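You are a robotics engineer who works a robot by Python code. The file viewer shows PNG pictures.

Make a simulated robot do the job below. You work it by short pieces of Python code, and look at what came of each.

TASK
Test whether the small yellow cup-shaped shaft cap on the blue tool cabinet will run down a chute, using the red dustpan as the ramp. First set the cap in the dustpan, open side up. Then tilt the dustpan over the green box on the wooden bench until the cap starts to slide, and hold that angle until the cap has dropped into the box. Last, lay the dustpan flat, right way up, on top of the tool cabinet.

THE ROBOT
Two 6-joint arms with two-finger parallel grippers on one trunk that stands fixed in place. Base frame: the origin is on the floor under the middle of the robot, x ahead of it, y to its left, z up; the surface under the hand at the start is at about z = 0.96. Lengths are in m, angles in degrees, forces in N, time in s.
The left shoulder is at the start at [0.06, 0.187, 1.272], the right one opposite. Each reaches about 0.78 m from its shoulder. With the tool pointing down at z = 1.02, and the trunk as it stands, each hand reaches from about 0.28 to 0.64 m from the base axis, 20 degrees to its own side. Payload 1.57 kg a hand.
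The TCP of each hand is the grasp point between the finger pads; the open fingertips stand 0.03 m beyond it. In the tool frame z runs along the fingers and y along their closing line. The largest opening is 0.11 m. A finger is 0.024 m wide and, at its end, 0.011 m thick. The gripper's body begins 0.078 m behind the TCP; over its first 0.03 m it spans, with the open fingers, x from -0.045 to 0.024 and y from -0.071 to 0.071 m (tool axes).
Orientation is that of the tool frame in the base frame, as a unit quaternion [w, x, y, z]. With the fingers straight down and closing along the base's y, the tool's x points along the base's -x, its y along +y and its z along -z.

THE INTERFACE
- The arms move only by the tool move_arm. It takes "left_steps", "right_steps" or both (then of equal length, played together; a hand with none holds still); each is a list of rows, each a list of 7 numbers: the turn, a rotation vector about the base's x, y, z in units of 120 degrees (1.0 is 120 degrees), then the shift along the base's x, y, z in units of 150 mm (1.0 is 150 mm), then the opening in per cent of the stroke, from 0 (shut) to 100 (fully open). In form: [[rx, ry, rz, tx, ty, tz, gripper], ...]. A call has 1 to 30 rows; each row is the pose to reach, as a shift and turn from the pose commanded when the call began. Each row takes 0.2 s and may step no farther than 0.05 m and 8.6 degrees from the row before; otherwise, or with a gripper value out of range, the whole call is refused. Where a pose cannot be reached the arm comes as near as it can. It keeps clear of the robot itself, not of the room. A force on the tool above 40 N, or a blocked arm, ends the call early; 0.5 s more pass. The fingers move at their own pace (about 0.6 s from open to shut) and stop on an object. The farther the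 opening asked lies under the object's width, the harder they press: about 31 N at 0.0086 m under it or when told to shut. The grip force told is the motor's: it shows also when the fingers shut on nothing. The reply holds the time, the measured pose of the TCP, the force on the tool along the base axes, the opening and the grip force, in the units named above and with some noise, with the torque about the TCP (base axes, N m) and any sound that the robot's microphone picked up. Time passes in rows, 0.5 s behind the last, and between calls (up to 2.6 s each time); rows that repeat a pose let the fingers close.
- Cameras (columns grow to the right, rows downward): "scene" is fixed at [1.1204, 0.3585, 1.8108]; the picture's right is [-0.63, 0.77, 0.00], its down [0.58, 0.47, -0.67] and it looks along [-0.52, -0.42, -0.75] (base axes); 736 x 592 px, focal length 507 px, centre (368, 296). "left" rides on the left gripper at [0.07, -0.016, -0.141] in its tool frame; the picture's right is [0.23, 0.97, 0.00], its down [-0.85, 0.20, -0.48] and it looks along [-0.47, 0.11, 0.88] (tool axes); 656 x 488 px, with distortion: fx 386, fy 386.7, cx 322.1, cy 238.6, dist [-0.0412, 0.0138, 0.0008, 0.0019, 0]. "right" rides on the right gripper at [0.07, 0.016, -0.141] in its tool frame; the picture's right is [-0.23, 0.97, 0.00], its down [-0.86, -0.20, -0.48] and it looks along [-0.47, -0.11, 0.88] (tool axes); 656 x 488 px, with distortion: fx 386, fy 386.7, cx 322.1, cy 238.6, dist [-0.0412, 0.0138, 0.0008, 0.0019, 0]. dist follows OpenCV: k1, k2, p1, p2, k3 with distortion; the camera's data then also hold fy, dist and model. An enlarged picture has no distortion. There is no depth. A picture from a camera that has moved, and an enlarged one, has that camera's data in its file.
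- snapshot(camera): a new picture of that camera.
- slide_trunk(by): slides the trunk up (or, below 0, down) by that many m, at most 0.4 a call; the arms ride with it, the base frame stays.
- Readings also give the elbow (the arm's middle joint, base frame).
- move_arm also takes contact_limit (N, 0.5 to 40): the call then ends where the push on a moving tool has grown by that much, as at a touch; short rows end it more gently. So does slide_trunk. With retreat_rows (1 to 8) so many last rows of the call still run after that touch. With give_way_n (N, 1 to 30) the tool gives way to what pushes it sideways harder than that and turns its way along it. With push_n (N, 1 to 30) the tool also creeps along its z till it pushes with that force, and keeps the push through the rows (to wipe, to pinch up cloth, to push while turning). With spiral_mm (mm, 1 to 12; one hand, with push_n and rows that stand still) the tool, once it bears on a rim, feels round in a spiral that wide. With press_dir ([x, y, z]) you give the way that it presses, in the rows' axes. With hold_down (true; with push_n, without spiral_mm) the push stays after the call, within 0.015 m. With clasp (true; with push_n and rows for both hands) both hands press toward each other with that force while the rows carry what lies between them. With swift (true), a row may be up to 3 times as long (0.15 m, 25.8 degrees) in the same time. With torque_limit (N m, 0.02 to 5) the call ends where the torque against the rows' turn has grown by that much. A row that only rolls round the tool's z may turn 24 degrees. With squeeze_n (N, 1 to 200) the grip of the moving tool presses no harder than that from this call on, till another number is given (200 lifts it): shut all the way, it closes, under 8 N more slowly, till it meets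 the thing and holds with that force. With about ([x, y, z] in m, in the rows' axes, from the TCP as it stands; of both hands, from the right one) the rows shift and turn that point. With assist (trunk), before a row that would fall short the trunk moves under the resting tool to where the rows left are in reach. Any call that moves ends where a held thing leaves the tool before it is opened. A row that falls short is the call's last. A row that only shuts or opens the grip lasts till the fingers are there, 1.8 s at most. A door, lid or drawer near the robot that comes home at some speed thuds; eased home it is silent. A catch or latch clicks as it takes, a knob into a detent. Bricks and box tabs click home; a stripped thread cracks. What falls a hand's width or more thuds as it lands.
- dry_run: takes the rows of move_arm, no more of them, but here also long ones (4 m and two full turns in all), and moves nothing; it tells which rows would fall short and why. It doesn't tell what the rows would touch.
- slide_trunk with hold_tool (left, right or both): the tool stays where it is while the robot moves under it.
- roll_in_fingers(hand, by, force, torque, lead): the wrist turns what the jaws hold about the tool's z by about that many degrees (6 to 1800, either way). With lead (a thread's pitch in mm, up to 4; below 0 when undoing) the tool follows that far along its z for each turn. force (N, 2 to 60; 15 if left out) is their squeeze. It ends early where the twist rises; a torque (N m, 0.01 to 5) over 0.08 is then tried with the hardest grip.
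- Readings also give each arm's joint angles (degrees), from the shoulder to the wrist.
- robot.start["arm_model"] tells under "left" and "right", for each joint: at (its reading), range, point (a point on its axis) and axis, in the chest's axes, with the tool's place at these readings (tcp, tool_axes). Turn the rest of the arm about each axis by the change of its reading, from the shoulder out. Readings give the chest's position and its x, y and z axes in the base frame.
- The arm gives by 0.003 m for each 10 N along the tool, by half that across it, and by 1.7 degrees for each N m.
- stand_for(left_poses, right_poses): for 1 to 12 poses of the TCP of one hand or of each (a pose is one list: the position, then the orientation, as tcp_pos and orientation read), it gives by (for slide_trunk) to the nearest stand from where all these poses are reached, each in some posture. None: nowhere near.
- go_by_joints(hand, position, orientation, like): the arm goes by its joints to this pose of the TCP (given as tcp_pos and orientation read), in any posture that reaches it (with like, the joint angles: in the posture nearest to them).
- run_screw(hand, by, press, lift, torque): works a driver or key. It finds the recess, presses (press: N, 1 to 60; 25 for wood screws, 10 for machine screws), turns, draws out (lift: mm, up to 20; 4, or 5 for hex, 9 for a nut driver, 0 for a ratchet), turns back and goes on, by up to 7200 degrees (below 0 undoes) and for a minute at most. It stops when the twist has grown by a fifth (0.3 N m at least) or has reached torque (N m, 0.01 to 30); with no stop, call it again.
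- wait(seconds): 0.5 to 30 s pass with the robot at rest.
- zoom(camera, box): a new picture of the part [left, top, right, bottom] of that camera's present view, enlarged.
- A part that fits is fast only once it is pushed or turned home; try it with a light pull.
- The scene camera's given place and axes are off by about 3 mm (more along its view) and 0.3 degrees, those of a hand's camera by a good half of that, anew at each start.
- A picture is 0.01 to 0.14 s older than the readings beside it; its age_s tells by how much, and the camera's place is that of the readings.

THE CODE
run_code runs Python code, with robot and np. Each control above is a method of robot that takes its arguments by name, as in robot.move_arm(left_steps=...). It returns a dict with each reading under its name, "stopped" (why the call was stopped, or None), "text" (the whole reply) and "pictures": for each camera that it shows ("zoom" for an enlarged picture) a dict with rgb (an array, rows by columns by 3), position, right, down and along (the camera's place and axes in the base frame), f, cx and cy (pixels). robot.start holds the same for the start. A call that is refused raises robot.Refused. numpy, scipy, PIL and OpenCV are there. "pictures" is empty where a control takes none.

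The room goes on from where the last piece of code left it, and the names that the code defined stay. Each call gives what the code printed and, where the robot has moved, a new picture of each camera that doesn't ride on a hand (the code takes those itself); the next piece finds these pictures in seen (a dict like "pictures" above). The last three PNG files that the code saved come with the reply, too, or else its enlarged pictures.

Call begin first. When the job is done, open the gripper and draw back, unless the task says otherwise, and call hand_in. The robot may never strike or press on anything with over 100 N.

Request:
begin()

```text
The code runs in /workdir/runs/start0.
clock: 0.0
left_tcp_pos: [0.406, 0.0236, 1.3306]
left_orientation: [0.001, 0.0, 1.0, 0.0]
left_wrist_force: [0.0, -0.2, -0.3]
left_wrist_torque: [-0.01, 0.04, 0.03]
left_gripper_width: 0.1103
left_grip_force: 0.1
left_joint angles: [-25.2, 20.7, 0.0, 66.2, 0.0, 93.0, 25.1]
left_elbow: [0.1785, 0.1329, 1.5288]
right_tcp_pos: [0.3032, -0.4031, 1.2381]
right_orientation: [0.0, 0.0, 1.0, 0.001]
right_wrist_force: [0.6, 0.7, -0.2]
right_wrist_torque: [0.03, 0.0, 0.05]
right_gripper_width: 0.1099
right_grip_force: 0.0
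right_joint angles: [41.6, 9.4, 0.0, 103.4, 0.0, 67.2, -41.6]
right_elbow: [0.1183, -0.2424, 1.5472]
trunk travel left (down, up): [-0.8, 0.19]
chest position: [0.0009, -0.0008, 1.2709]
chest axes: [[1.0, 0.0, -0.0008], [0.0, 1.0, 0.001], [0.0008, -0.001, 1.0]]
at 0 s; pictures: scene
```

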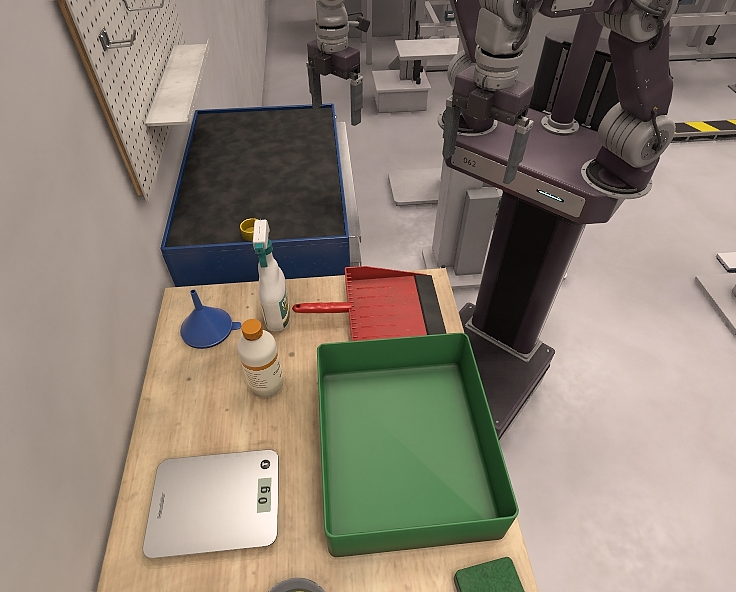

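```python
from PIL import Image
import cv2, json
print(robot.start.keys())
print(robot.start['arm_model'])
def save(p,name):
    Image.fromarray(np.asarray(p['rgb']).astype(np.uint8)).save(name)
def snap(c,name=None):
    r=robot.snapshot(camera=c); p=r['pictures'][c]
    save(p,name or c+'.png'); return p
def zoom(c,box,name='zoom.png'):
    r=robot.zoom(camera=c,box=box); p=r['pictures']['zoom']; save(p,name); return p
L0=snap('left');R0=snap('right')
Z0=zoom('scene',[200,190,470,380])
for p in (L0,R0,Z0): print({k:v for k,v in p.items() if k!='rgb'},p['rgb'].shape)
S0=robot.start['pictures']['scene'];print({k:v for k,v in S0.items() if k!='rgb'})
```

```text
dict_keys(['stopped', 'text', 'clock', 'left_tcp_pos', 'left_orientation', 'left_wrist_force', 'left_wrist_torque', 'left_gripper_width', 'left_grip_force', 'left_joint angles', 'left_elbow', 'right_tcp_pos', 'right_orientation', 'right_wrist_force', 'right_wrist_torque', 'right_gripper_width', 'right_grip_force', 'right_joint angles', 'right_elbow', 'trunk travel left (down, up)', 'chest position', 'chest axes', 'pictures', 'arm_model'])
{'left': {'at': [-25.2, 20.71, 0.0, 66.25, 0.03, 92.96, 25.14], 'range': [[-129.0, 129.0], [-18.0, 155.0], [0.0, 0.0], [2.0, 147.0], [-164.0, 164.0], [-55.0, 115.0], [-172.0, 172.0]], 'point': [[0.0591, 0.1885, -0.0998], [0.059, 0.1886, 0.0002], [0.0864, 0.1758, 0.0804], [0.1785, 0.1325, 0.2558], [0.2495, 0.0991, 0.2935], [0.4039, 0.0265, 0.3027], [0.4041, 0.0263, 0.2327]], 'axis': [[-0.0008, 0.001, 1.0], [0.4258, 0.9048, -0.0006], [0.0, 0.0, 0.0], [0.4258, 0.9048, -0.0006], [-0.9035, 0.4252, -0.0542], [0.4258, 0.9048, -0.001], [-0.0018, 0.002, 1.0]], 'slides': [False, False, False, False, False, False, False], 'tcp': [0.4044, 0.026, 0.0597], 'tool_axes': [[-1.0, 0.0011, -0.0018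], [0.0011, 1.0, -0.002], [0.0018, -0.002, -1.0]]}, 'right': {'at': [41.62, 9.35, 0.0, 103.43, 0.0, 67.23, -41.62], 'range': [[-129.0, 129.0], [-18.0, 155.0], [0.0, 0.0], [2.0, 147.0], [-164.0, 164.0], [-55.0, 115.0], [-172.0, 172.0]], 'point': [[0.0591, -0.1862, -0.0994], [0.059, -0.1861, 0.0006], [0.0694, -0.1953, 0.0851], [0.1182, -0.2386, 0.2771], [0.1833, -0.2964, 0.2769], [0.3011, -0.4011, 0.2109], [0.3011, -0.4012, 0.1409]], 'axis': [[0.0008, -0.001, -1.0], [0.6642, 0.7476, -0.0002], [0.0, 0.0, 0.0], [0.6642, 0.7476, -0.0002], [0.6895, -0.6128, -0.3861], [0.6642, 0.7476, -0.0003], [0.0006, -0.0009, -1.0]], 'slides': [False, False, False, False, False, False, False], 'tcp': [0.3013, -0.4014, -0.0321], 'tool_axes': [[-1.0, 0.0, -0.0006], [0.0, 1.0, -0.0009], [0.0006, -0.0009, -1.0]]}}
{'position': array([0.3366, 0.0093, 1.4728]), 'right': array([-2.264e-01,  9.740e-01, -9.000e-04]), 'down': array([0.8547, 0.1992, 0.4795]), 'along': array([ 0.4672,  0.1079, -0.8775]), 'f': 386.0, 'cx': 322.1, 'cy': 238.6, 'fy': 386.7, 'dist': array([-0.0412,  0.0138,  0.0008,  0.0019,  0.    ]), 'model': 'radial', 'age_s': 0.047} (488, 656, 3)
{'position': array([ 0.2336, -0.3889,  1.3795]), 'right': array([0.2272, 0.9738, 0.0017]), 'down': array([ 0.8548, -0.2002,  0.4787]), 'along': array([ 0.4664, -0.1073, -0.878 ]), 'f': 386.0, 'cx': 322.1, 'cy': 238.6, 'fy': 386.7, 'dist': array([-0.0412,  0.0138,  0.0008,  0.0019,  0.    ]), 'model': 'radial', 'age_s': 0.042} (488, 656, 3)
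{'position': array([1.1204, 0.3585, 1.8108]), 'right': array([-0.6326,  0.7745,  0.    ]), 'down': array([ 0.5779,  0.472 , -0.6658]), 'along': array([-0.5156, -0.4212, -0.7461]), 'f': 1383.0, 'cx': 458.0, 'cy': 326.0, 'age_s': 0.028} (592, 736, 3)
{'position': array([1.1204, 0.3585, 1.8108]), 'right': array([-0.6326,  0.7745,  0.    ]), 'down': array([ 0.5779,  0.472 , -0.6658]), 'along': array([-0.5156, -0.4212, -0.7461]), 'f': 507.3, 'cx': 368.0, 'cy': 296.0, 'age_s': 0.028}
at 0 s; pictures: left.png, right.png, zoom.png
```

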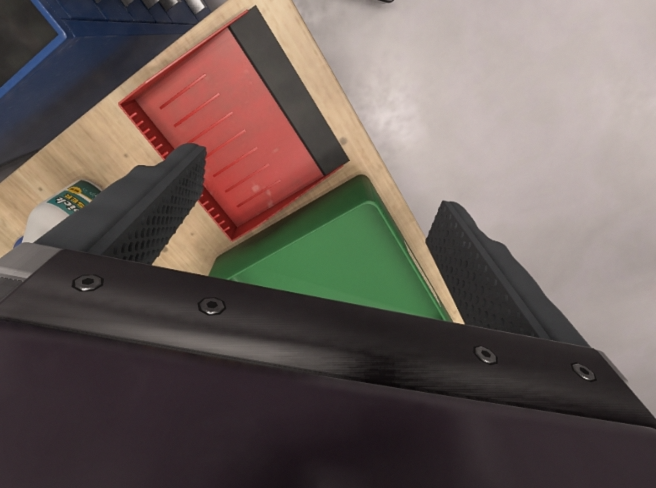

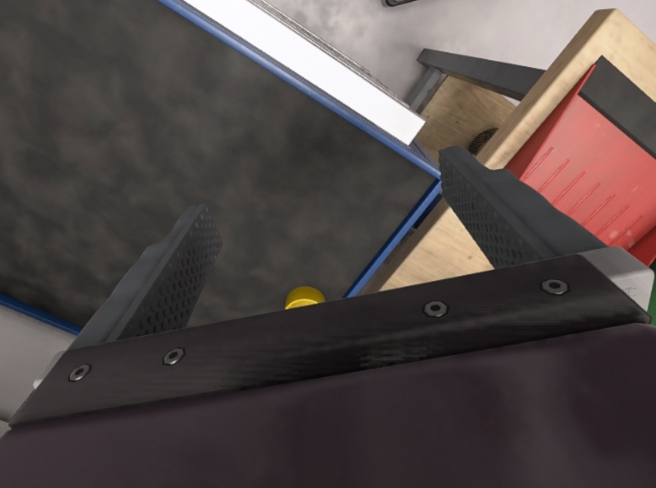

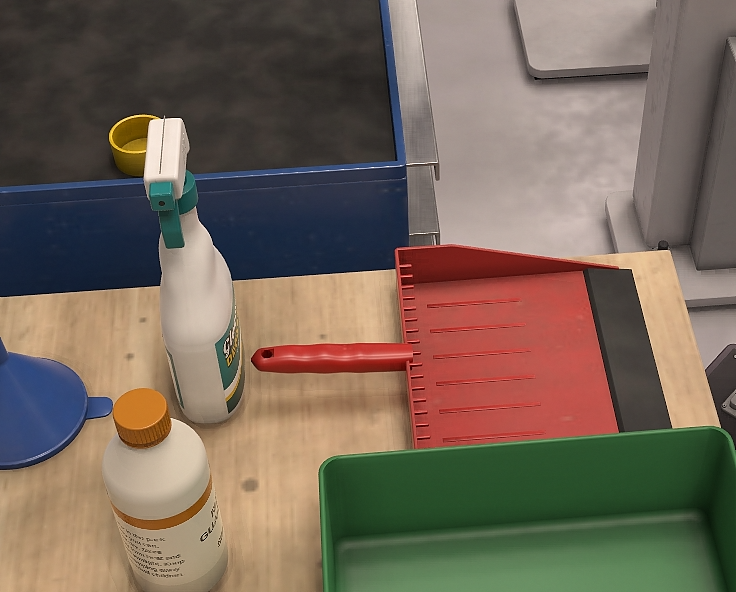

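```python
from scipy.spatial.transform import Rotation as Rot
np.set_printoptions(precision=4,suppress=True)
def ray(p,u,v):
    if 'dist' in p and p['dist'] is not None:
        K=np.array([[p['f'],0,p['cx']],[0,p.get('fy',p['f']),p['cy']],[0,0,1.]])
        x,y=cv2.undistortPoints(np.array([[[u,v]]],float),K,np.array(p['dist']))[0,0]
    else: x,y=(u-p['cx'])/p['f'],(v-p['cy'])/p['f']
    d=np.array(p['along'])+x*np.array(p['right'])+y*np.array(p['down'])
    return np.array(p['position']),d/np.linalg.norm(d)
def onz(p,u,v,z):
    o,d=ray(p,u,v); return o+d*(z-o[2])/d[2]
def tri(*obs):
    A=np.zeros((3,3));b=np.zeros(3);rs=[]
    for p,u,v in obs:
        o,d=ray(p,u,v);M=np.eye(3)-np.outer(d,d);A+=M;b+=M@o;rs.append((o,M))
    X=np.linalg.solve(A,b)
    return X,[round(float(np.linalg.norm(M@(X-o))),4) for o,M in rs]
def proj(p,X):
    X=np.array(X,float)-p['position'];c=np.array([X@p['right'],X@p['down'],X@p['along']])
    if 'dist' in p and p['dist'] is not None:
        K=np.array([[p['f'],0,p['cx']],[0,p.get('fy',p['f']),p['cy']],[0,0,1.]])
        return cv2.projectPoints(c[None],np.zeros(3),np.zeros(3),K,np.array(p['dist']))[0][0,0]
    return np.array([p['cx']+p['f']*c[0]/c[2],p['cy']+p['f']*c[1]/c[2]])
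print('cab corner',tri((Z0,404,163),(R0,441,180)))
print('bench corner',tri((Z0,669,252),(R0,612,9)))
print('lip corner R',tri((Z0,632,270),(R0,602,57),(L0,256,6)))
print('pan back top corner',tri((Z0,397,249),(L0,119,103)))
print('box corner',tri((S0,466,335),(L0,364,176)))
for n,uv in dict(b1=(319,346),b2=(467,334),b3=(518,514),b4=(327,538)).items(): print(n,onz(S0,*uv,1.04))
Z1=zoom('scene',[215,195,295,260],'z1.png')
Z2=zoom('scene',[280,250,460,360],'z2.png')
Z3=zoom('left',[90,0,400,260],'z3.png')
```

```text
cab corner (array([ 0.4107, -0.2885,  0.9616]), [0.0025, 0.0025])
bench corner (array([ 0.2843, -0.068 ,  0.8875]), [0.0004, 0.0004])
lip corner R (array([ 0.3305, -0.0797,  0.8946]), [0.0017, 0.0016, 0.0026])
pan back top corner (array([ 0.4805, -0.2363,  0.9384]), [0.0018, 0.0018])
box corner (array([0.4956, 0.1076, 0.9695]), [0.0029, 0.0029])
b1 [ 0.7429 -0.0683  1.04  ]
b2 [0.5435 0.1312 1.04  ]
b3 [0.7811 0.3664 1.04  ]
b4 [0.9836 0.1711 1.04  ]
at 0 s; pictures: z1.png, z2.png, z3.png
```

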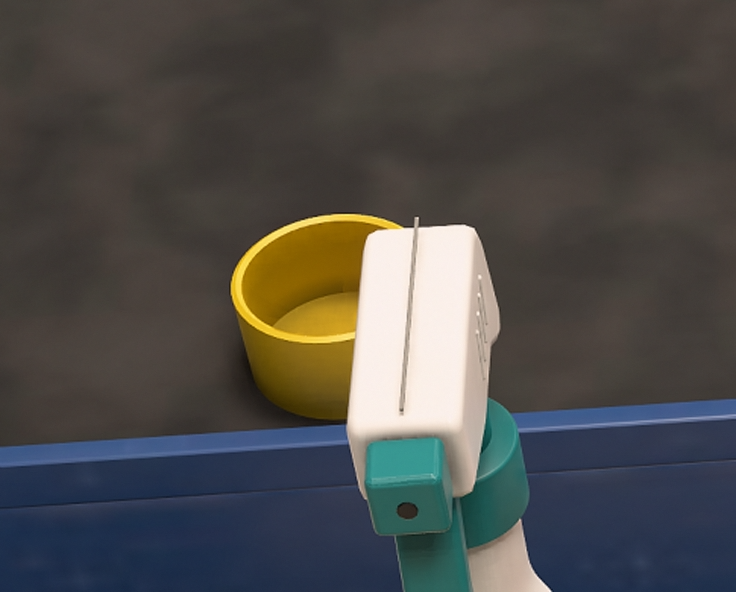

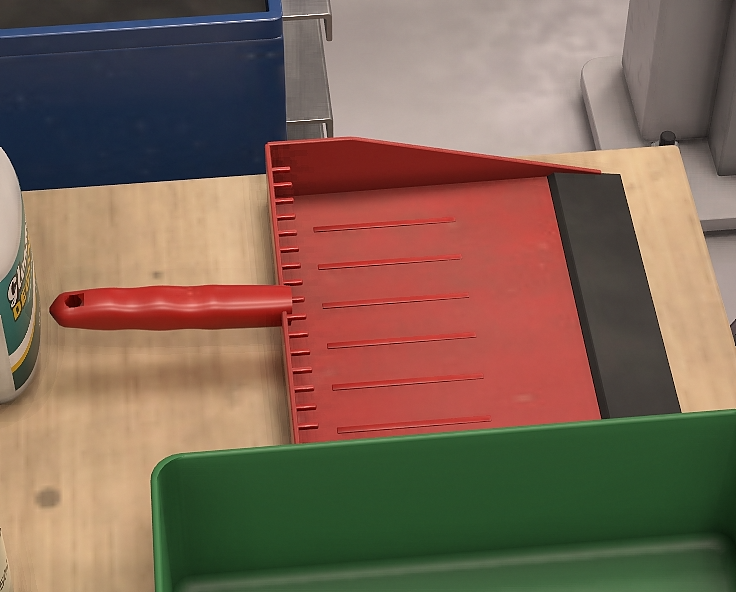

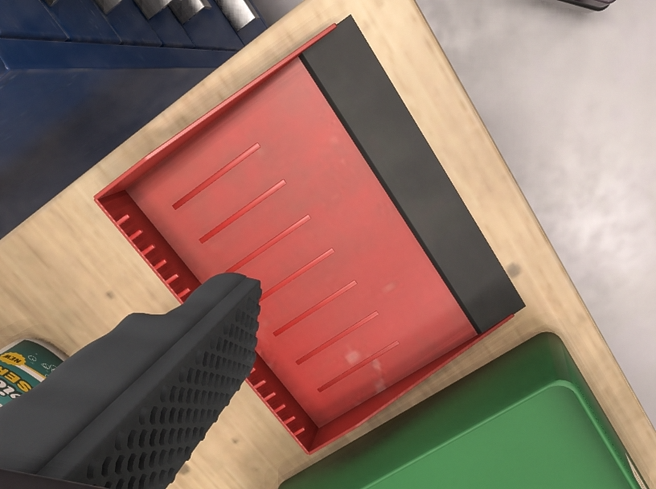

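```python
zb=0.889
print('lipR',tri((Z2,621,175),(Z3,351,15)))
print('backR top',tri((Z2,266,144),(Z3,95,198)))
print('lip inner R',tri((Z2,549,176),(Z3,299,57)))
print('rib1 front',tri((Z2,454,220),(Z3,259,146)),'back',tri((Z2,314,229),(Z3,174,207)))
print('rib6 front',tri((Z2,490,419),(Z3,377,314)),'back',tri((Z2,337,430),(Z3,297,362)))
print('lipL',onz(Z3,525,306,0.892),'lipR',onz(Z3,351,15,0.892))
print('backL top',onz(Z3,309,453,0.938))
for z in (0.92,0.94,0.96):
    print(z,'handle end',onz(Z2,50,310,z),'handle root',onz(Z2,290,298,z))
for n,uv in dict(b1=(319,346),b2=(467,334),b3=(518,514),b4=(327,538)).items(): print(n,onz(S0,*uv,0.97))
print('spray base',onz(S0,277,322,zb),'bottle',onz(S0,267,383,zb),'funnel',onz(S0,207,328,zb))
for z in (1.1,1.13,1.16): print('spray top',onz(S0,262,232,z))
for n,uv in dict(c1=(164,247),c2=(348,236),c3=(333,105),c4=(195,108)).items(): print(n,onz(S0,*uv,0.962))
for n,uv in dict(c1=(165,288),c2=(445,268),c3=(538,591),c4=(98,591)).items(): print('bench',n,onz(S0,*uv,zb))
print('cap',onz(Z1,328,277,0.985),onz(R0,305,301,0.975))
print(onz(Z1,231,287,0.985),onz(Z1,340,214,0.985),onz(Z1,320,343,0.985))
```

```text
lipR (array([ 0.3275, -0.0819,  0.889 ]), [0.001, 0.001])
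backR top (array([ 0.4817, -0.2368,  0.9386]), [0.0016, 0.0016])
lip inner R (array([ 0.3614, -0.1131,  0.8951]), [0.0013, 0.0013])
rib1 front (array([ 0.427 , -0.1361,  0.8947]), [0.0013, 0.0013]) back (array([ 0.4863, -0.1967,  0.8954]), [0.0016, 0.0016])
rib6 front (array([ 0.5353, -0.0281,  0.897 ]), [0.0013, 0.0013]) back (array([ 0.5941, -0.089 ,  0.8963]), [0.0012, 0.0012])
lipL [0.5025 0.0907 0.892 ] lipR [ 0.3279 -0.0824  0.892 ]
backL top [ 0.6576 -0.0637  0.938 ]
0.92 handle end [ 0.6449 -0.2553  0.92  ] handle root [ 0.5526 -0.1564  0.92  ]
0.94 handle end [ 0.6556 -0.2415  0.94  ] handle root [ 0.5653 -0.1448  0.94  ]
0.96 handle end [ 0.6662 -0.2277  0.96  ] handle root [ 0.5781 -0.1332  0.96  ]
b1 [ 0.7086 -0.1071  0.97  ]
b2 [0.4911 0.1106 0.97  ]
b3 [0.7503 0.3672 0.97  ]
b4 [0.9712 0.1541 0.97  ]
spray base [ 0.6803 -0.2747  0.889 ] bottle [ 0.8091 -0.1713  0.889 ] funnel [ 0.7948 -0.3868  0.889 ]
spray top [ 0.6305 -0.3313  1.1   ]
spray top [ 0.6512 -0.3022  1.13  ]
spray top [ 0.6719 -0.2731  1.16  ]
c1 [ 0.7257 -0.6104  0.962 ]
c2 [ 0.4094 -0.2871  0.962 ]
c3 [-0.061  -0.7591  0.962 ]
c4 [ 0.2467 -1.1037  0.962 ]
bench c1 [ 0.7801 -0.567   0.889 ]
bench c2 [ 0.2842 -0.0699  0.889 ]
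bench c3 [0.8019 0.4503 0.889 ]
bench c4 [ 1.2482 -0.0961  0.889 ]
cap [ 0.5522 -0.4832  0.985 ] [ 0.5338 -0.4813  0.975 ]
[ 0.5718 -0.5006  0.985 ] [ 0.532  -0.5008  0.985 ] [ 0.572  -0.4644  0.985 ]
at 0 s; pictures: none, as the robot has not moved
```

```python
ST={'last':robot.start}
GR={'left':100,'right':100}
def q2R(q): return Rot.from_quat([q[1],q[2],q[3],q[0]])
def R2q(R):
    q=R.as_quat(); return [float(q[3]),float(q[0]),float(q[1]),float(q[2])]
def pose(h):
    r=ST['last']; return np.array(r[h+'_tcp_pos'],float),q2R(r[h+'_orientation'])
RD=q2R([0,0,1,0])
def Rz(a): return Rot.from_euler('z',a,degrees=True)
def down(yaw): return Rz(yaw)*RD
def show(r,h):
    print('t',r.get('clock'),'stopped:',r['stopped'],'|',h,np.array(r[h+'_tcp_pos']),np.array(r[h+'_orientation']),'F',r[h+'_wrist_force'],'T',r[h+'_wrist_torque'],'w',r[h+'_gripper_width'],'g',r[h+'_grip_force'],'J',r[h+'_joint angles'])
    for l in r['text'].split('\n'):
        if any(k in l.lower() for k in ('sound','short','heard','thud','click','microph')): print('   >>',l)
def mkrows(dp,rv,g,step=0.025,astep=5,n=None,smooth=True):
    dp=np.array(dp,float);rv=np.array(rv,float)
    k=1.5 if smooth else 1
    if n is None: n=int(max(1,np.ceil(k*np.linalg.norm(dp)/step),np.ceil(k*np.linalg.norm(rv)/astep)))
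    rows=[]
    for i in range(1,n+1):
        s=i/n
        if smooth: s=s*s*(3-2*s)
        rows.append([*map(float,rv*s/120),*map(float,dp*s/0.15),g])
    return rows
def rel(h,dp=(0,0,0),rv=(0,0,0),g=None,step=0.025,astep=5,n=None,smooth=True,hold=0,quiet=False,**kw):
    if g is not None: GR[h]=g
    rows=mkrows(dp,rv,GR[h],step,astep,n,smooth)
    if len(rows)+hold>30: rows=mkrows(dp,rv,GR[h],n=30-hold,smooth=smooth)
    rows+= [rows[-1]]*hold
    r=robot.move_arm(**{h+'_steps':rows},**kw); ST['last']=r
    if not quiet: show(r,h)
    return r
def delta(h,p=None,R=None):
    p0,R0_=pose(h)
    dp=np.zeros(3) if p is None else np.array(p,float)-p0
    rv=np.zeros(3) if R is None else (R*R0_.inv()).as_rotvec(degrees=True)
    return dp,rv
def goto(h,p=None,R=None,**kw):
    dp,rv=delta(h,p,R); return rel(h,dp,rv,**kw)
def dry(h,poses):
    p0,R0_=pose(h); rows=[]
    for p,R in poses:
        dp,rv=delta(h,p,R); rows.append([*map(float,rv/120),*map(float,dp/0.15),GR[h]])
    r=robot.dry_run(**{h+'_steps':rows}); print(r['text']); return r
e1=np.array([0.7071,-0.7071,0]);e2=np.array([0.7071,0.7071,0])
dry('right',[([0.47,-0.47,1.2],down(-30)),([0.55,-0.485,1.1],down(-45)),([0.55,-0.485,0.99],down(-45))])
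print(robot.stand_for(right_poses=[[0.55,-0.485,0.99]+R2q(down(-45)),[0.55,-0.485,1.08]+R2q(down(-45)),[0.5,-0.08,0.925]+R2q(down(-45)),[0.6,-0.18,0.94]+R2q(down(-45))])['text'])
```

```text
right hand would fall short: row 2, 3 (row 2: the arm is stretched; short by 0.084 m and 10.0 degrees; no clear posture reaches the last pose from here; it does with the tool turned by [0.0, -30.0, 0.0] degrees about the base axes; with assist the robot looks for a place from which the rows are in reach)
by: None
at 0 s; pictures: scene
```

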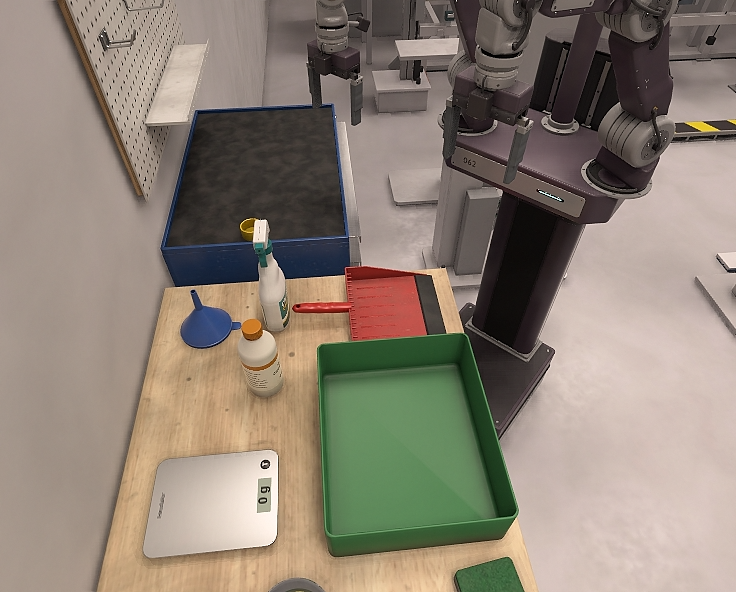

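```python
from scipy.optimize import least_squares
AM=robot.start['arm_model']
CH0=np.array(robot.start['chest position'])
def fk(h,q,chest=None):
    m=AM[h];R=Rot.identity();t=np.zeros(3);pts=[]
    for i in range(7):
        a=np.array(m['axis'][i]);p=np.array(m['point'][i]);pts.append(R.apply(p)+t)
        if np.linalg.norm(a)<.5: continue
        Ri=Rot.from_rotvec(a/np.linalg.norm(a)*np.radians(q[i]-m['at'][i]))
        t=R.apply(p-Ri.apply(p))+t;R=R*Ri
    c=CH0 if chest is None else chest
    return R.apply(m['tcp'])+t+c,R*Rot.from_matrix(np.array(m['tool_axes']).T),np.array(pts)+c
IDX=[0,1,3,4,5,6]
def ik(h,p,R,dz=0,q0=None):
    m=AM[h];q0=np.array(m['at'] if q0 is None else q0,float);rg=np.array(m['range'])[IDX]
    c=CH0+[0,0,dz]
    def f(x):
        q=np.zeros(7);q[IDX]=x;P,Q,_=fk(h,q,c)
        return np.r_[(P-p)*1000,(Q*R.inv()).as_rotvec(degrees=True)*3]
    s=least_squares(f,np.clip(q0[IDX],rg[:,0]+.1,rg[:,1]-.1),bounds=(rg[:,0],rg[:,1]))
    q=np.zeros(7);q[IDX]=s.x
    return q.round(1),round(float(np.linalg.norm(s.fun)),1)
def lean(yaw,a): # tool z leans by a toward direction yaw; camera on the near side
    return Rz(yaw)*Rot.from_euler('y',-a,degrees=True)*RD
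print(lean(-30,20).apply([0,0,1]))
for dz in (0,-0.08,-0.14):
    print('dz',dz)
    for a in (15,20,25,30):
        print(' cap',a,ik('right',np.array([0.55,-0.485,0.995]),lean(-35,a),dz),ik('right',np.array([0.55,-0.485,1.08]),lean(-35,a),dz))
    for a in (0,5,10,15,20):
        print(' handle',a,ik('right',np.array([0.592,-0.172,0.945]),lean(-45,a),dz))
```

```text
[ 0.2962 -0.171  -0.9397]
dz 0
 cap 15 (array([30.8, 70.5,  0. , 51.7, -1.5, 42.8,  5.2]), 0.0) (array([30.8, 61.1,  0. , 51.6, -1.3, 52.4,  4.8]), 0.0)
 cap 20 (array([30.7, 66.2,  0. , 63. , -2.8, 30.9,  6.5]), 0.0) (array([30.7, 56.1,  0. , 63.5, -2.2, 40.5,  5.8]), 0.0)
 cap 25 (array([30.5, 63.4,  0. , 71.8, -5.5, 20. ,  9.3]), 0.0) (array([30.5, 52.6,  0. , 72.9, -3.8, 29.7,  7.4]), 0.0)
 cap 30 (array([ 30.3,  61.6,   0. ,  79.1, -13.8,   9.8,  17.7]), 0.0) (array([30.3, 50.1,  0. , 80.8, -7. , 19.4, 10.7]), 0.0)
 handle 0 (array([-1.6, 87.3,  0. , 24.8,  0.1, 67.9, 46.6]), 0.0)
 handle 5 (array([-3.3, 79.4,  0. , 42.5, -4.5, 54.9, 50.8]), 0.0)
 handle 10 (array([ -5.1,  75.4,   0. ,  52.3, -10.5,  46.4,  57. ]), 0.0)
 handle 15 (array([ -7. ,  72.8,   0. ,  59.4, -18.4,  39.9,  65.4]), 0.0)
 handle 20 (array([ -8.9,  71.2,   0. ,  65.1, -28.6,  35. ,  76.3]), 0.0)
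dz -0.08
 cap 15 (array([30.8, 61.5,  0. , 51.9, -1.3, 51.7,  4.8]), 0.0) (array([30.9, 56.9,  0. , 41.9, -1.1, 66.3,  4.5]), 0.0)
 cap 20 (array([30.7, 56.6,  0. , 63.7, -2.3, 39.8,  5.8]), 0.0) (array([30.7, 50.1,  0. , 56.8, -1.8, 53.2,  5.2]), 0.0)
 cap 25 (array([30.5, 53.1,  0. , 73. , -3.9, 29. ,  7.5]), 0.0) (array([30.5, 45.5,  0. , 67.7, -2.8, 42. ,  6.2]), 0.0)
 cap 30 (array([30.3, 50.7,  0. , 80.9, -7.2, 18.7, 10.9]), 0.0) (array([30.3, 42. ,  0. , 76.7, -4.4, 31.5,  7.9]), 0.0)
 handle 0 (array([-1.6, 74. ,  0. , 35. ,  0.1, 71. , 46.6]), 0.0)
 handle 5 (array([-3.3, 68.1,  0. , 47.9, -4.2, 60.8, 50.3]), 0.0)
 handle 10 (array([-5.1, 64.3,  0. , 56.8, -9.5, 52.8, 55.5]), 0.0)
 handle 15 (array([ -7. ,  61.6,   0. ,  63.9, -16.3,  46.4,  62.4]), 0.0)
 handle 20 (array([ -8.9,  59.7,   0. ,  69.6, -24.7,  41.3,  71.2]), 0.0)
dz -0.14
 cap 15 (array([30.9, 57.5,  0. , 46.3, -1.2, 61.3,  4.6]), 0.0) (array([30.9, 63.6,  0. , 14.3, -1. , 87. ,  4.1]), 0.9)
 cap 20 (array([30.7, 51.5,  0. , 59.7, -1.9, 48.8,  5.3]), 0.0) (array([30.7, 49.1,  0. , 45.2, -1.6, 65.8,  4.7]), 0.0)
 cap 25 (array([30.5, 47.3,  0. , 70. , -3.1, 37.8,  6.5]), 0.0) (array([30.5, 42.8,  0. , 59.1, -2.3, 53.3,  5.5]), 0.0)
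 cap 30 (array([30.3, 44.2,  0. , 78.6, -5. , 27.4,  8.5]), 0.0) (array([30.3, 38.3,  0. , 69.6, -3.4, 42.4,  6.6]), 0.0)
 handle 0 (array([-1.6, 69.4,  0. , 31.1,  0.1, 79.5, 46.6]), 0.0)
 handle 5 (array([-3.3, 62.5,  0. , 45.7, -3.9, 68.5, 49.7]), 0.0)
 handle 10 (array([-5.1, 58.2,  0. , 55.2, -8.7, 60.4, 54. ]), 0.0)
 handle 15 (array([ -7. ,  55.1,   0. ,  62.7, -14.6,  53.7,  59.7]), 0.0)
 handle 20 (array([ -8.9,  52.9,   0. ,  69. , -21.7,  48.2,  67. ]), 0.0)
at 0 s; pictures: none, as the robot has not moved
```

```python
r=goto('right',[0.48,-0.47,1.15],lean(-40,8),step=0.035)
R1=snap('right','r1.png')
print(proj(R1,[0.55,-0.485,0.98]))
u,v=proj(R1,[0.55,-0.485,0.975])
R1z=zoom('right',[int(u-80),int(v-60),int(u+80),int(v+60)],'r1z.png')
```

```text
t 4.0 stopped: None | right [ 0.4794 -0.4707  1.1513] [ 0.063  0.341  0.938 -0.026] F [0.8, 0.2, -0.7] T [-0.01, 0.0, 0.01] w 0.1099 g 0.1 J [33.4, 44.6, 0.0, 66.4, -1.3, 61.3, 7.0]
[374.0979 162.3223]
at 4 s; pictures: scene, r1.png, r1z.png
```

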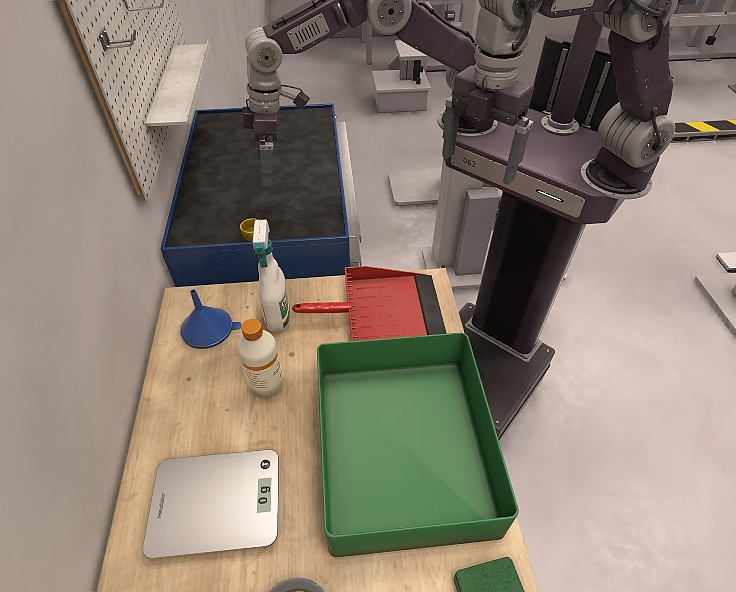

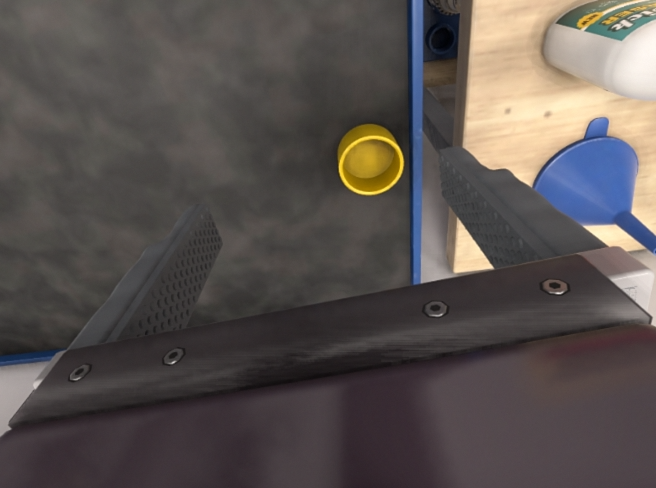

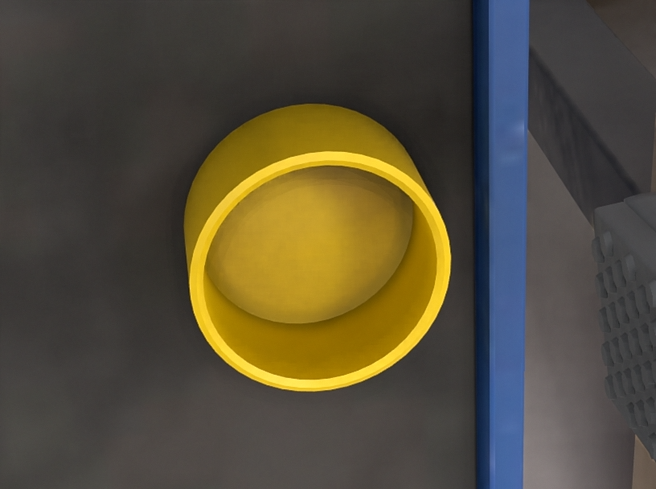

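```python
def fitcirc(P):
    A=np.c_[2*P[:,:2],np.ones(len(P))];s=np.linalg.lstsq(A,(P[:,:2]**2).sum(1),rcond=None)[0]
    return s[:2],np.sqrt(s[2]+s[0]**2+s[1]**2)
rimR=[(190,285),(330,152),(451,258),(310,391),(230,188),(415,182),(410,350),(222,358)]
rimS=[(231,287),(340,214),(320,343),(260,243),(255,328),(400,224),(290,222)]
for z in (0.975,0.98,0.985,0.99,0.995):
    print(z,fitcirc(np.array([onz(R1z,*p,z) for p in rimR])),fitcirc(np.array([onz(Z1,*p,z) for p in rimS])))
botR=[(185,220),(310,104),(215,152),(260,117),(360,113),(400,146)]
botS=[(255,385),(275,405),(320,418),(345,418)]
for z in (0.945,0.95,0.955,0.96):
    print('bot',z,fitcirc(np.array([onz(R1z,*p,z) for p in botR])))
for z in (0.96,0.965,0.97):
    print('rim',z,[ (onz(R1z,*p,z)@e2).round(4) for p in [(488,20),(528,20),(490,470),(524,470)]],[ (onz(Z1,*p,z)@e2).round(4) for p in [(10,447),(10,466),(700,402),(700,421)]])
```

```text
0.975 (array([ 0.5527, -0.4909]), np.float64(0.02824146389972966)) (array([ 0.5447, -0.4924]), np.float64(0.02754353928434793))
0.98 (array([ 0.5506, -0.4895]), np.float64(0.027782402392904075)) (array([ 0.5481, -0.4873]), np.float64(0.027378765778224005))
0.985 (array([ 0.5485, -0.488 ]), np.float64(0.027323340886091084)) (array([ 0.5516, -0.4822]), np.float64(0.027213992272100106))
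0.99 (array([ 0.5464, -0.4866]), np.float64(0.02686427937925983)) (array([ 0.555 , -0.4771]), np.float64(0.027049218765962373))
0.995 (array([ 0.5443, -0.4852]), np.float64(0.02640521787243826)) (array([ 0.5584, -0.4721]), np.float64(0.02688444525983534))
bot 0.945 (array([ 0.5531, -0.491 ]), np.float64(0.02736790713596558))
bot 0.95 (array([ 0.5512, -0.4896]), np.float64(0.026962576757772645))
bot 0.955 (array([ 0.5492, -0.4883]), np.float64(0.02655724637957716))
bot 0.96 (array([ 0.5473, -0.487 ]), np.float64(0.026151916001368392))
rim 0.96 [np.float64(0.0832), np.float64(0.0914), np.float64(0.0837), np.float64(0.0921)] [np.float64(0.0813), np.float64(0.089), np.float64(0.0818), np.float64(0.0896)]
rim 0.965 [np.float64(0.0822), np.float64(0.0902), np.float64(0.0827), np.float64(0.0909)] [np.float64(0.087), np.float64(0.0946), np.float64(0.0875), np.float64(0.0952)]
rim 0.97 [np.float64(0.0811), np.float64(0.089), np.float64(0.0816), np.float64(0.0897)] [np.float64(0.0926), np.float64(0.1002), np.float64(0.0931), np.float64(0.1008)]
at 4 s; pictures: none, as the robot has not moved
```

```python
Rc=lean(-42,16); zt=Rc.apply([0,0,1])
C=np.array([0.5495,-0.488,0.976]); Pg=C-0.022*zt; print(Pg, ik('right',Pg+[0,0,0.05],Rc))
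r=goto('right',Pg+[0,0,0.05],Rc,g=75,step=0.03)
R2=snap('right','r2.png')
u,v=proj(R2,[0.5495,-0.488,0.982]);print(u,v)
R2z=zoom('right',[int(u-120),int(v-90),int(u+120),int(v+90)],'r2z.png')
Z=zoom('scene',[200,160,320,260],'z.png')
```

```text
[ 0.545  -0.4839  0.9971] (array([30.1, 62.1,  0. , 57.5, -4.6, 44.8, 14.7]), 0.0)
t 5.9 stopped: None | right [ 0.545  -0.4825  1.0472] [ 0.131  0.354  0.925 -0.048] F [0.4, 0.4, 0.0] T [0.03, 0.02, 0.01] w 0.0831 g 0.0 J [29.9, 60.9, 0.0, 60.0, -4.6, 43.3, 15.0]
314.4918462754304 154.76664261227006
at 6 s; pictures: scene, r2.png, r2z.png, z.png
```

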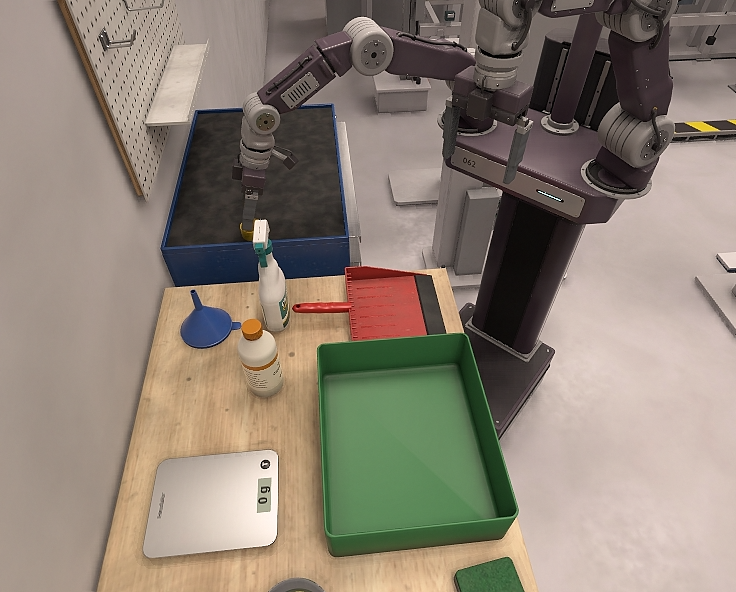

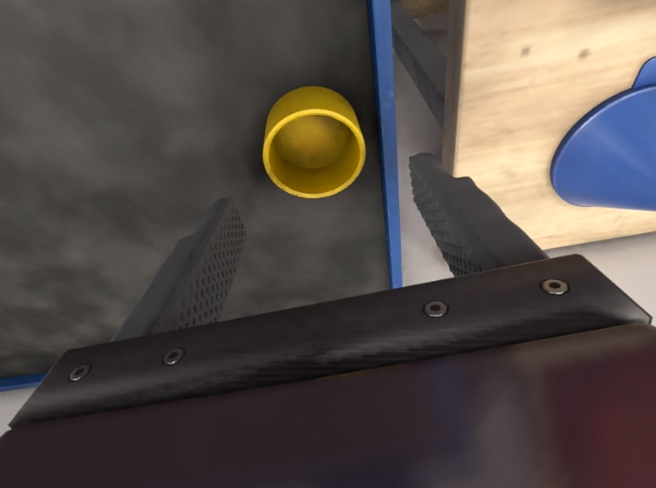

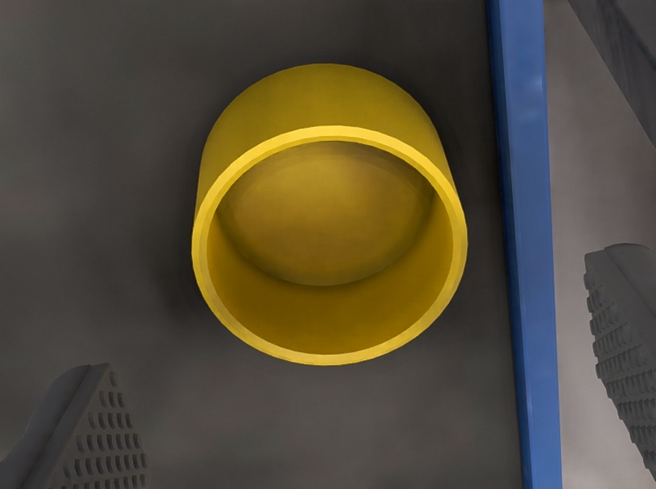

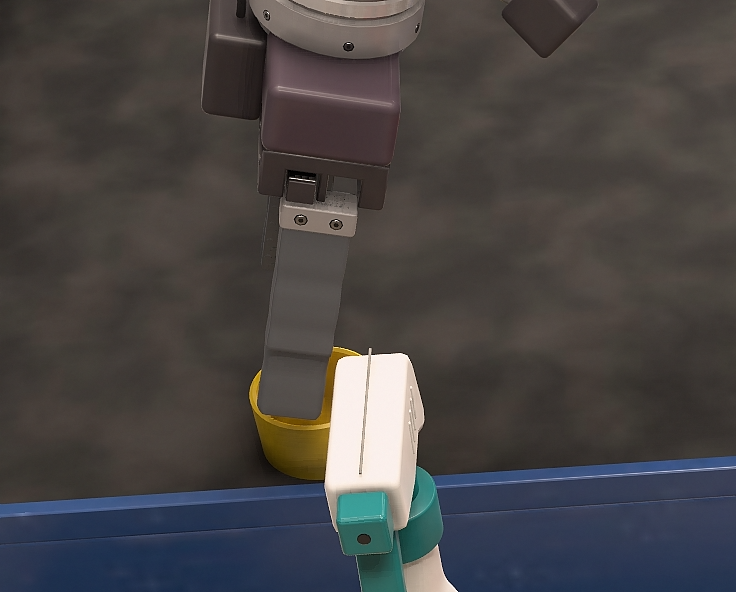

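```python
rim2=[(192,250),(328,125),(468,245),(328,366),(232,165),(425,160),(425,335),(235,335)]
for z in (0.978,0.982,0.986):
    print(z,fitcirc(np.array([onz(R2z,*p,z) for p in rim2])),fitcirc(np.array([onz(R1z,*p,z) for p in rimR])))
r=goto('right',Pg,Rc,step=0.012,contact_limit=5)
R3=snap('right','r3.png')
Z=zoom('scene',[200,180,320,280],'z.png')
```

```text
0.978 (array([ 0.5525, -0.4915]), np.float64(0.028684322404094503)) (array([ 0.5515, -0.49  ]), np.float64(0.027966026995639322))
0.982 (array([ 0.5509, -0.4896]), np.float64(0.028066458701256864)) (array([ 0.5498, -0.4889]), np.float64(0.0275987777901824))
0.986 (array([ 0.5493, -0.4876]), np.float64(0.027448594998427618)) (array([ 0.5481, -0.4877]), np.float64(0.0272315285847238))
t 8.6 stopped: stopped in row 7 (right hand): the force on the tool changed by as much as was asked; the commanded pose now lies on the row's line, as far along as the tool got | right [ 0.5439 -0.483   1.0023] [ 0.131  0.354  0.925 -0.047] F [-0.9, 0.1, 1.3] T [0.06, -0.02, 0.02] w 0.083 g 0.0 J [30.2, 66.5, 0.0, 58.8, -4.7, 38.9, 15.0]
at 9 s; pictures: scene, r3.png, z.png
```

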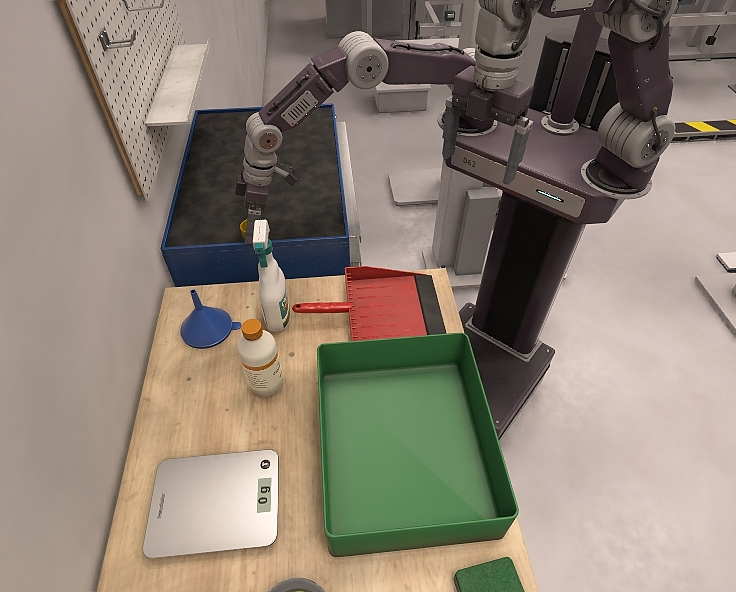

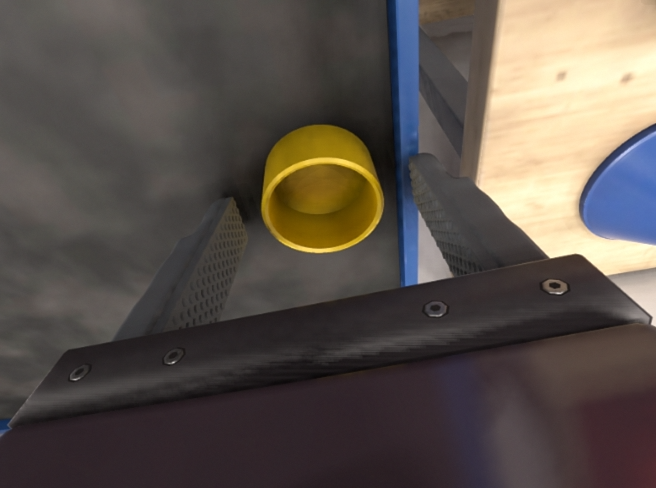

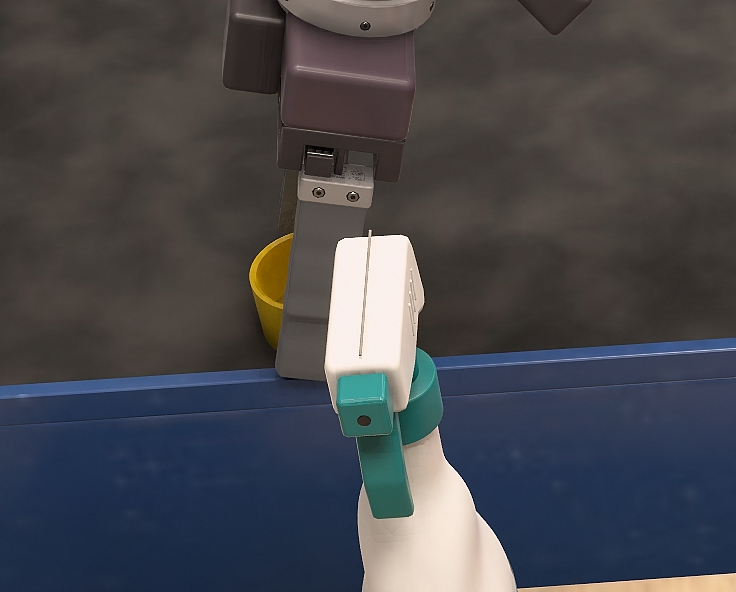

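```python
rim3=[(261,205),(322,157),(384,202),(322,253),(280,171),(365,170),(366,237),(280,239)]
for z in (0.982,0.986,0.99,0.994):
    print(z,fitcirc(np.array([onz(R3,*p,z) for p in rim3])),fitcirc(np.array([onz(R2z,*p,z) for p in rim2])),fitcirc(np.array([onz(R1z,*p,z) for p in rimR])))
p,R=pose('right'); print('axis at z .982',p+zt*(0.982-p[2])/zt[2])
r=rel('right',[-0.001,0.0,0.0015],n=2)
r=rel('right',g=0,n=1,hold=7,squeeze_n=10)
R4=snap('right','r4.png')
```

```text
0.982 (array([ 0.5508, -0.4908]), np.float64(0.02818194640035474)) (array([ 0.5509, -0.4896]), np.float64(0.028066458701256864)) (array([ 0.5498, -0.4889]), np.float64(0.0275987777901824))
0.986 (array([ 0.5486, -0.4882]), np.float64(0.027356706388642932)) (array([ 0.5493, -0.4876]), np.float64(0.027448594998427618)) (array([ 0.5481, -0.4877]), np.float64(0.0272315285847238))
0.99 (array([ 0.5464, -0.4856]), np.float64(0.026531466376918725)) (array([ 0.5476, -0.4856]), np.float64(0.02683073129558821)) (array([ 0.5464, -0.4866]), np.float64(0.02686427937925983))
0.994 (array([ 0.5443, -0.4831]), np.float64(0.025706226365197662)) (array([ 0.546 , -0.4837]), np.float64(0.02621286759275645)) (array([ 0.5447, -0.4855]), np.float64(0.026497030173809128))
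axis at z .982 [ 0.5482 -0.4869  0.982 ]
t 9.4 stopped: None | right [ 0.5441 -0.4841  1.003 ] [ 0.132  0.355  0.924 -0.049] F [-0.4, 0.3, 0.6] T [0.03, 0.02, -0.01] w 0.0831 g 0.0 J [30.1, 66.1, 0.0, 59.4, -5.0, 38.6, 15.3]
t 13.4 stopped: None | right [ 0.5444 -0.4837  1.0034] [ 0.131  0.355  0.925 -0.049] F [-0.1, 0.7, 0.7] T [-0.01, -0.01, -0.01] w 0.0507 g 9.4 J [30.1, 66.2, 0.0, 59.1, -5.0, 38.9, 15.4]
at 13 s; pictures: scene, r4.png
```

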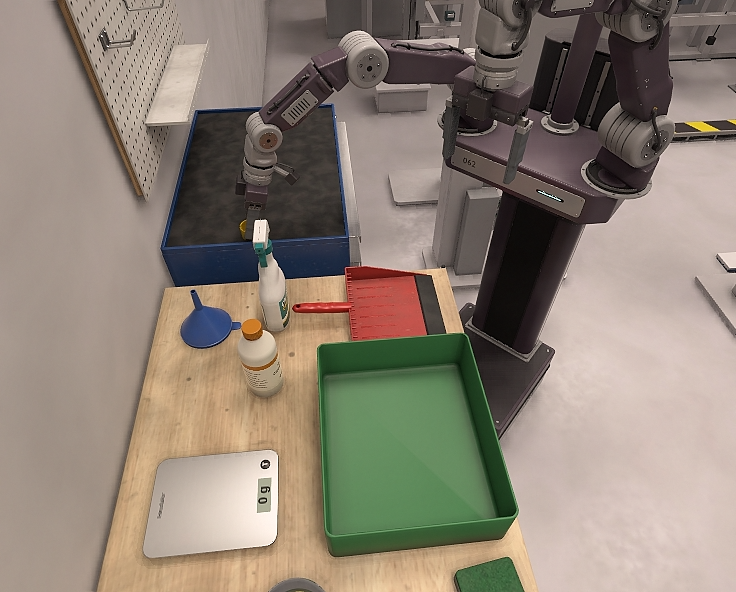

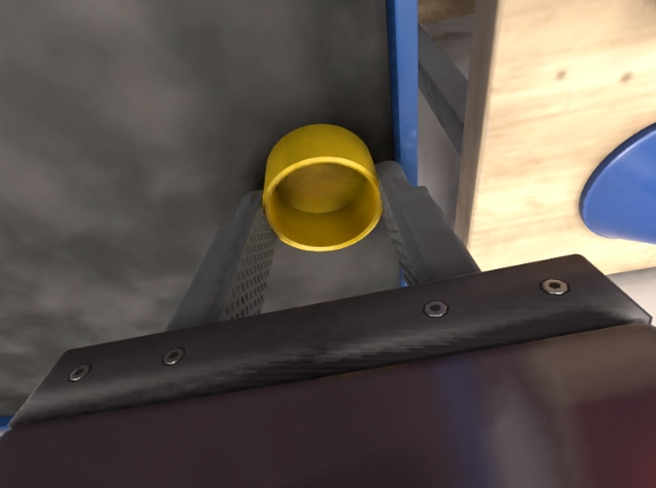

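```python
PG_cap=pose('right')
r=rel('right',[0,0,0.06],step=0.02)
R5=snap('right','r5.png')
print(ik('right',np.array([0.46,-0.3,1.08]),lean(-42,16)),ik('right',np.array([0.47,-0.08,1.05]),lean(-42,16)),ik('right',np.array([0.5,-0.08,0.94]),lean(-42,16)),ik('right',np.array([0.5,-0.08,0.94]),lean(-15,16)))
```

```text
t 14.7 stopped: None | right [ 0.5445 -0.4847  1.0643] [ 0.131  0.355  0.925 -0.049] F [-0.3, -0.3, 0.8] T [0.01, -0.05, 0.02] w 0.0507 g 9.7 J [30.1, 59.4, 0.0, 59.1, -4.4, 45.8, 14.5]
(array([ 11. ,  32.2,   0. , 111.3, -20.2,  24.1,  48.6]), 0.0) (array([-22.9,  41.2,   0. , 101.9, -27.2,  32.9,  87.3]), 0.0) (array([-21.3,  61.8,   0. ,  89.2, -34.3,  25.7,  94. ]), 0.0) (array([-18.3,  59.2,   0. ,  96.8, -39.6,  13.7,  71.1]), 0.0)
at 15 s; pictures: scene, r5.png
```

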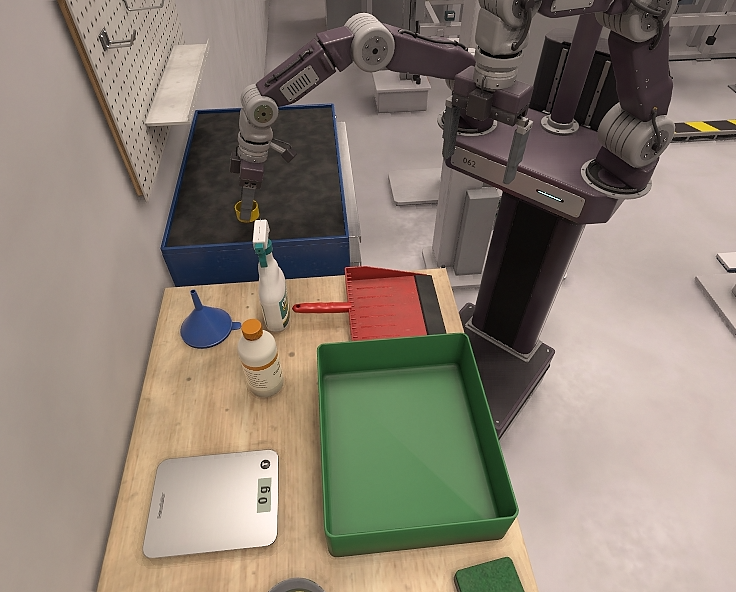

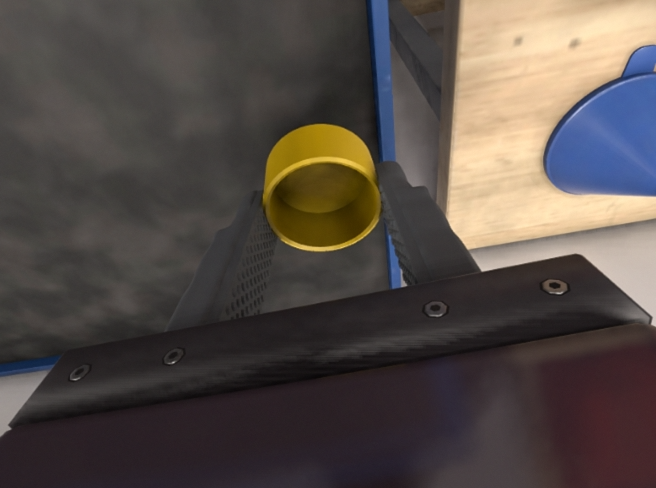

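```python
print(ik('left',np.array([0.36,0.33,1.25]),lean(-60,10)))
dry('left',[([0.38,0.18,1.3],lean(-30,5)),([0.36,0.33,1.25],lean(-60,10))])
r=goto('left',[0.36,0.33,1.25],lean(-60,10),step=0.04,astep=7)
r=goto('right',[0.47,-0.33,1.08],step=0.035)
r=goto('right',[0.50,-0.12,1.07],lean(-45,16),step=0.035)
R6=snap('right','r6.png');L1=snap('left','l1.png')
```

```text
(array([ 32.6,  10.4,   0. , 100.2,  10.5,  70.2, -96.2]), 0.0)
every row is in reach
t 18.4 stopped: None | left [0.359  0.3311 1.2499] [ 0.074  0.497  0.864 -0.043] F [0.0, 0.3, 0.9] T [-0.01, 0.01, 0.03] w 0.1103 g 0.1 J [33.1, 10.0, 0.0, 100.7, 10.5, 70.0, -96.6]
t 20.9 stopped: None | right [ 0.4683 -0.3305  1.0785] [ 0.131  0.355  0.924 -0.05 ] F [0.0, -0.6, 0.2] T [0.01, -0.02, -0.02] w 0.0507 g 8.9 J [15.1, 34.1, 0.0, 107.5, -17.0, 25.0, 41.4]
t 23.9 stopped: None | right [ 0.5008 -0.1198  1.071 ] [ 0.13   0.378  0.915 -0.055] F [-0.1, 0.0, 0.6] T [-0.01, -0.02, 0.01] w 0.0507 g 8.8 J [-16.3, 41.0, 0.0, 96.0, -23.7, 37.5, 79.5]
at 24 s; pictures: scene, r6.png, l1.png
```

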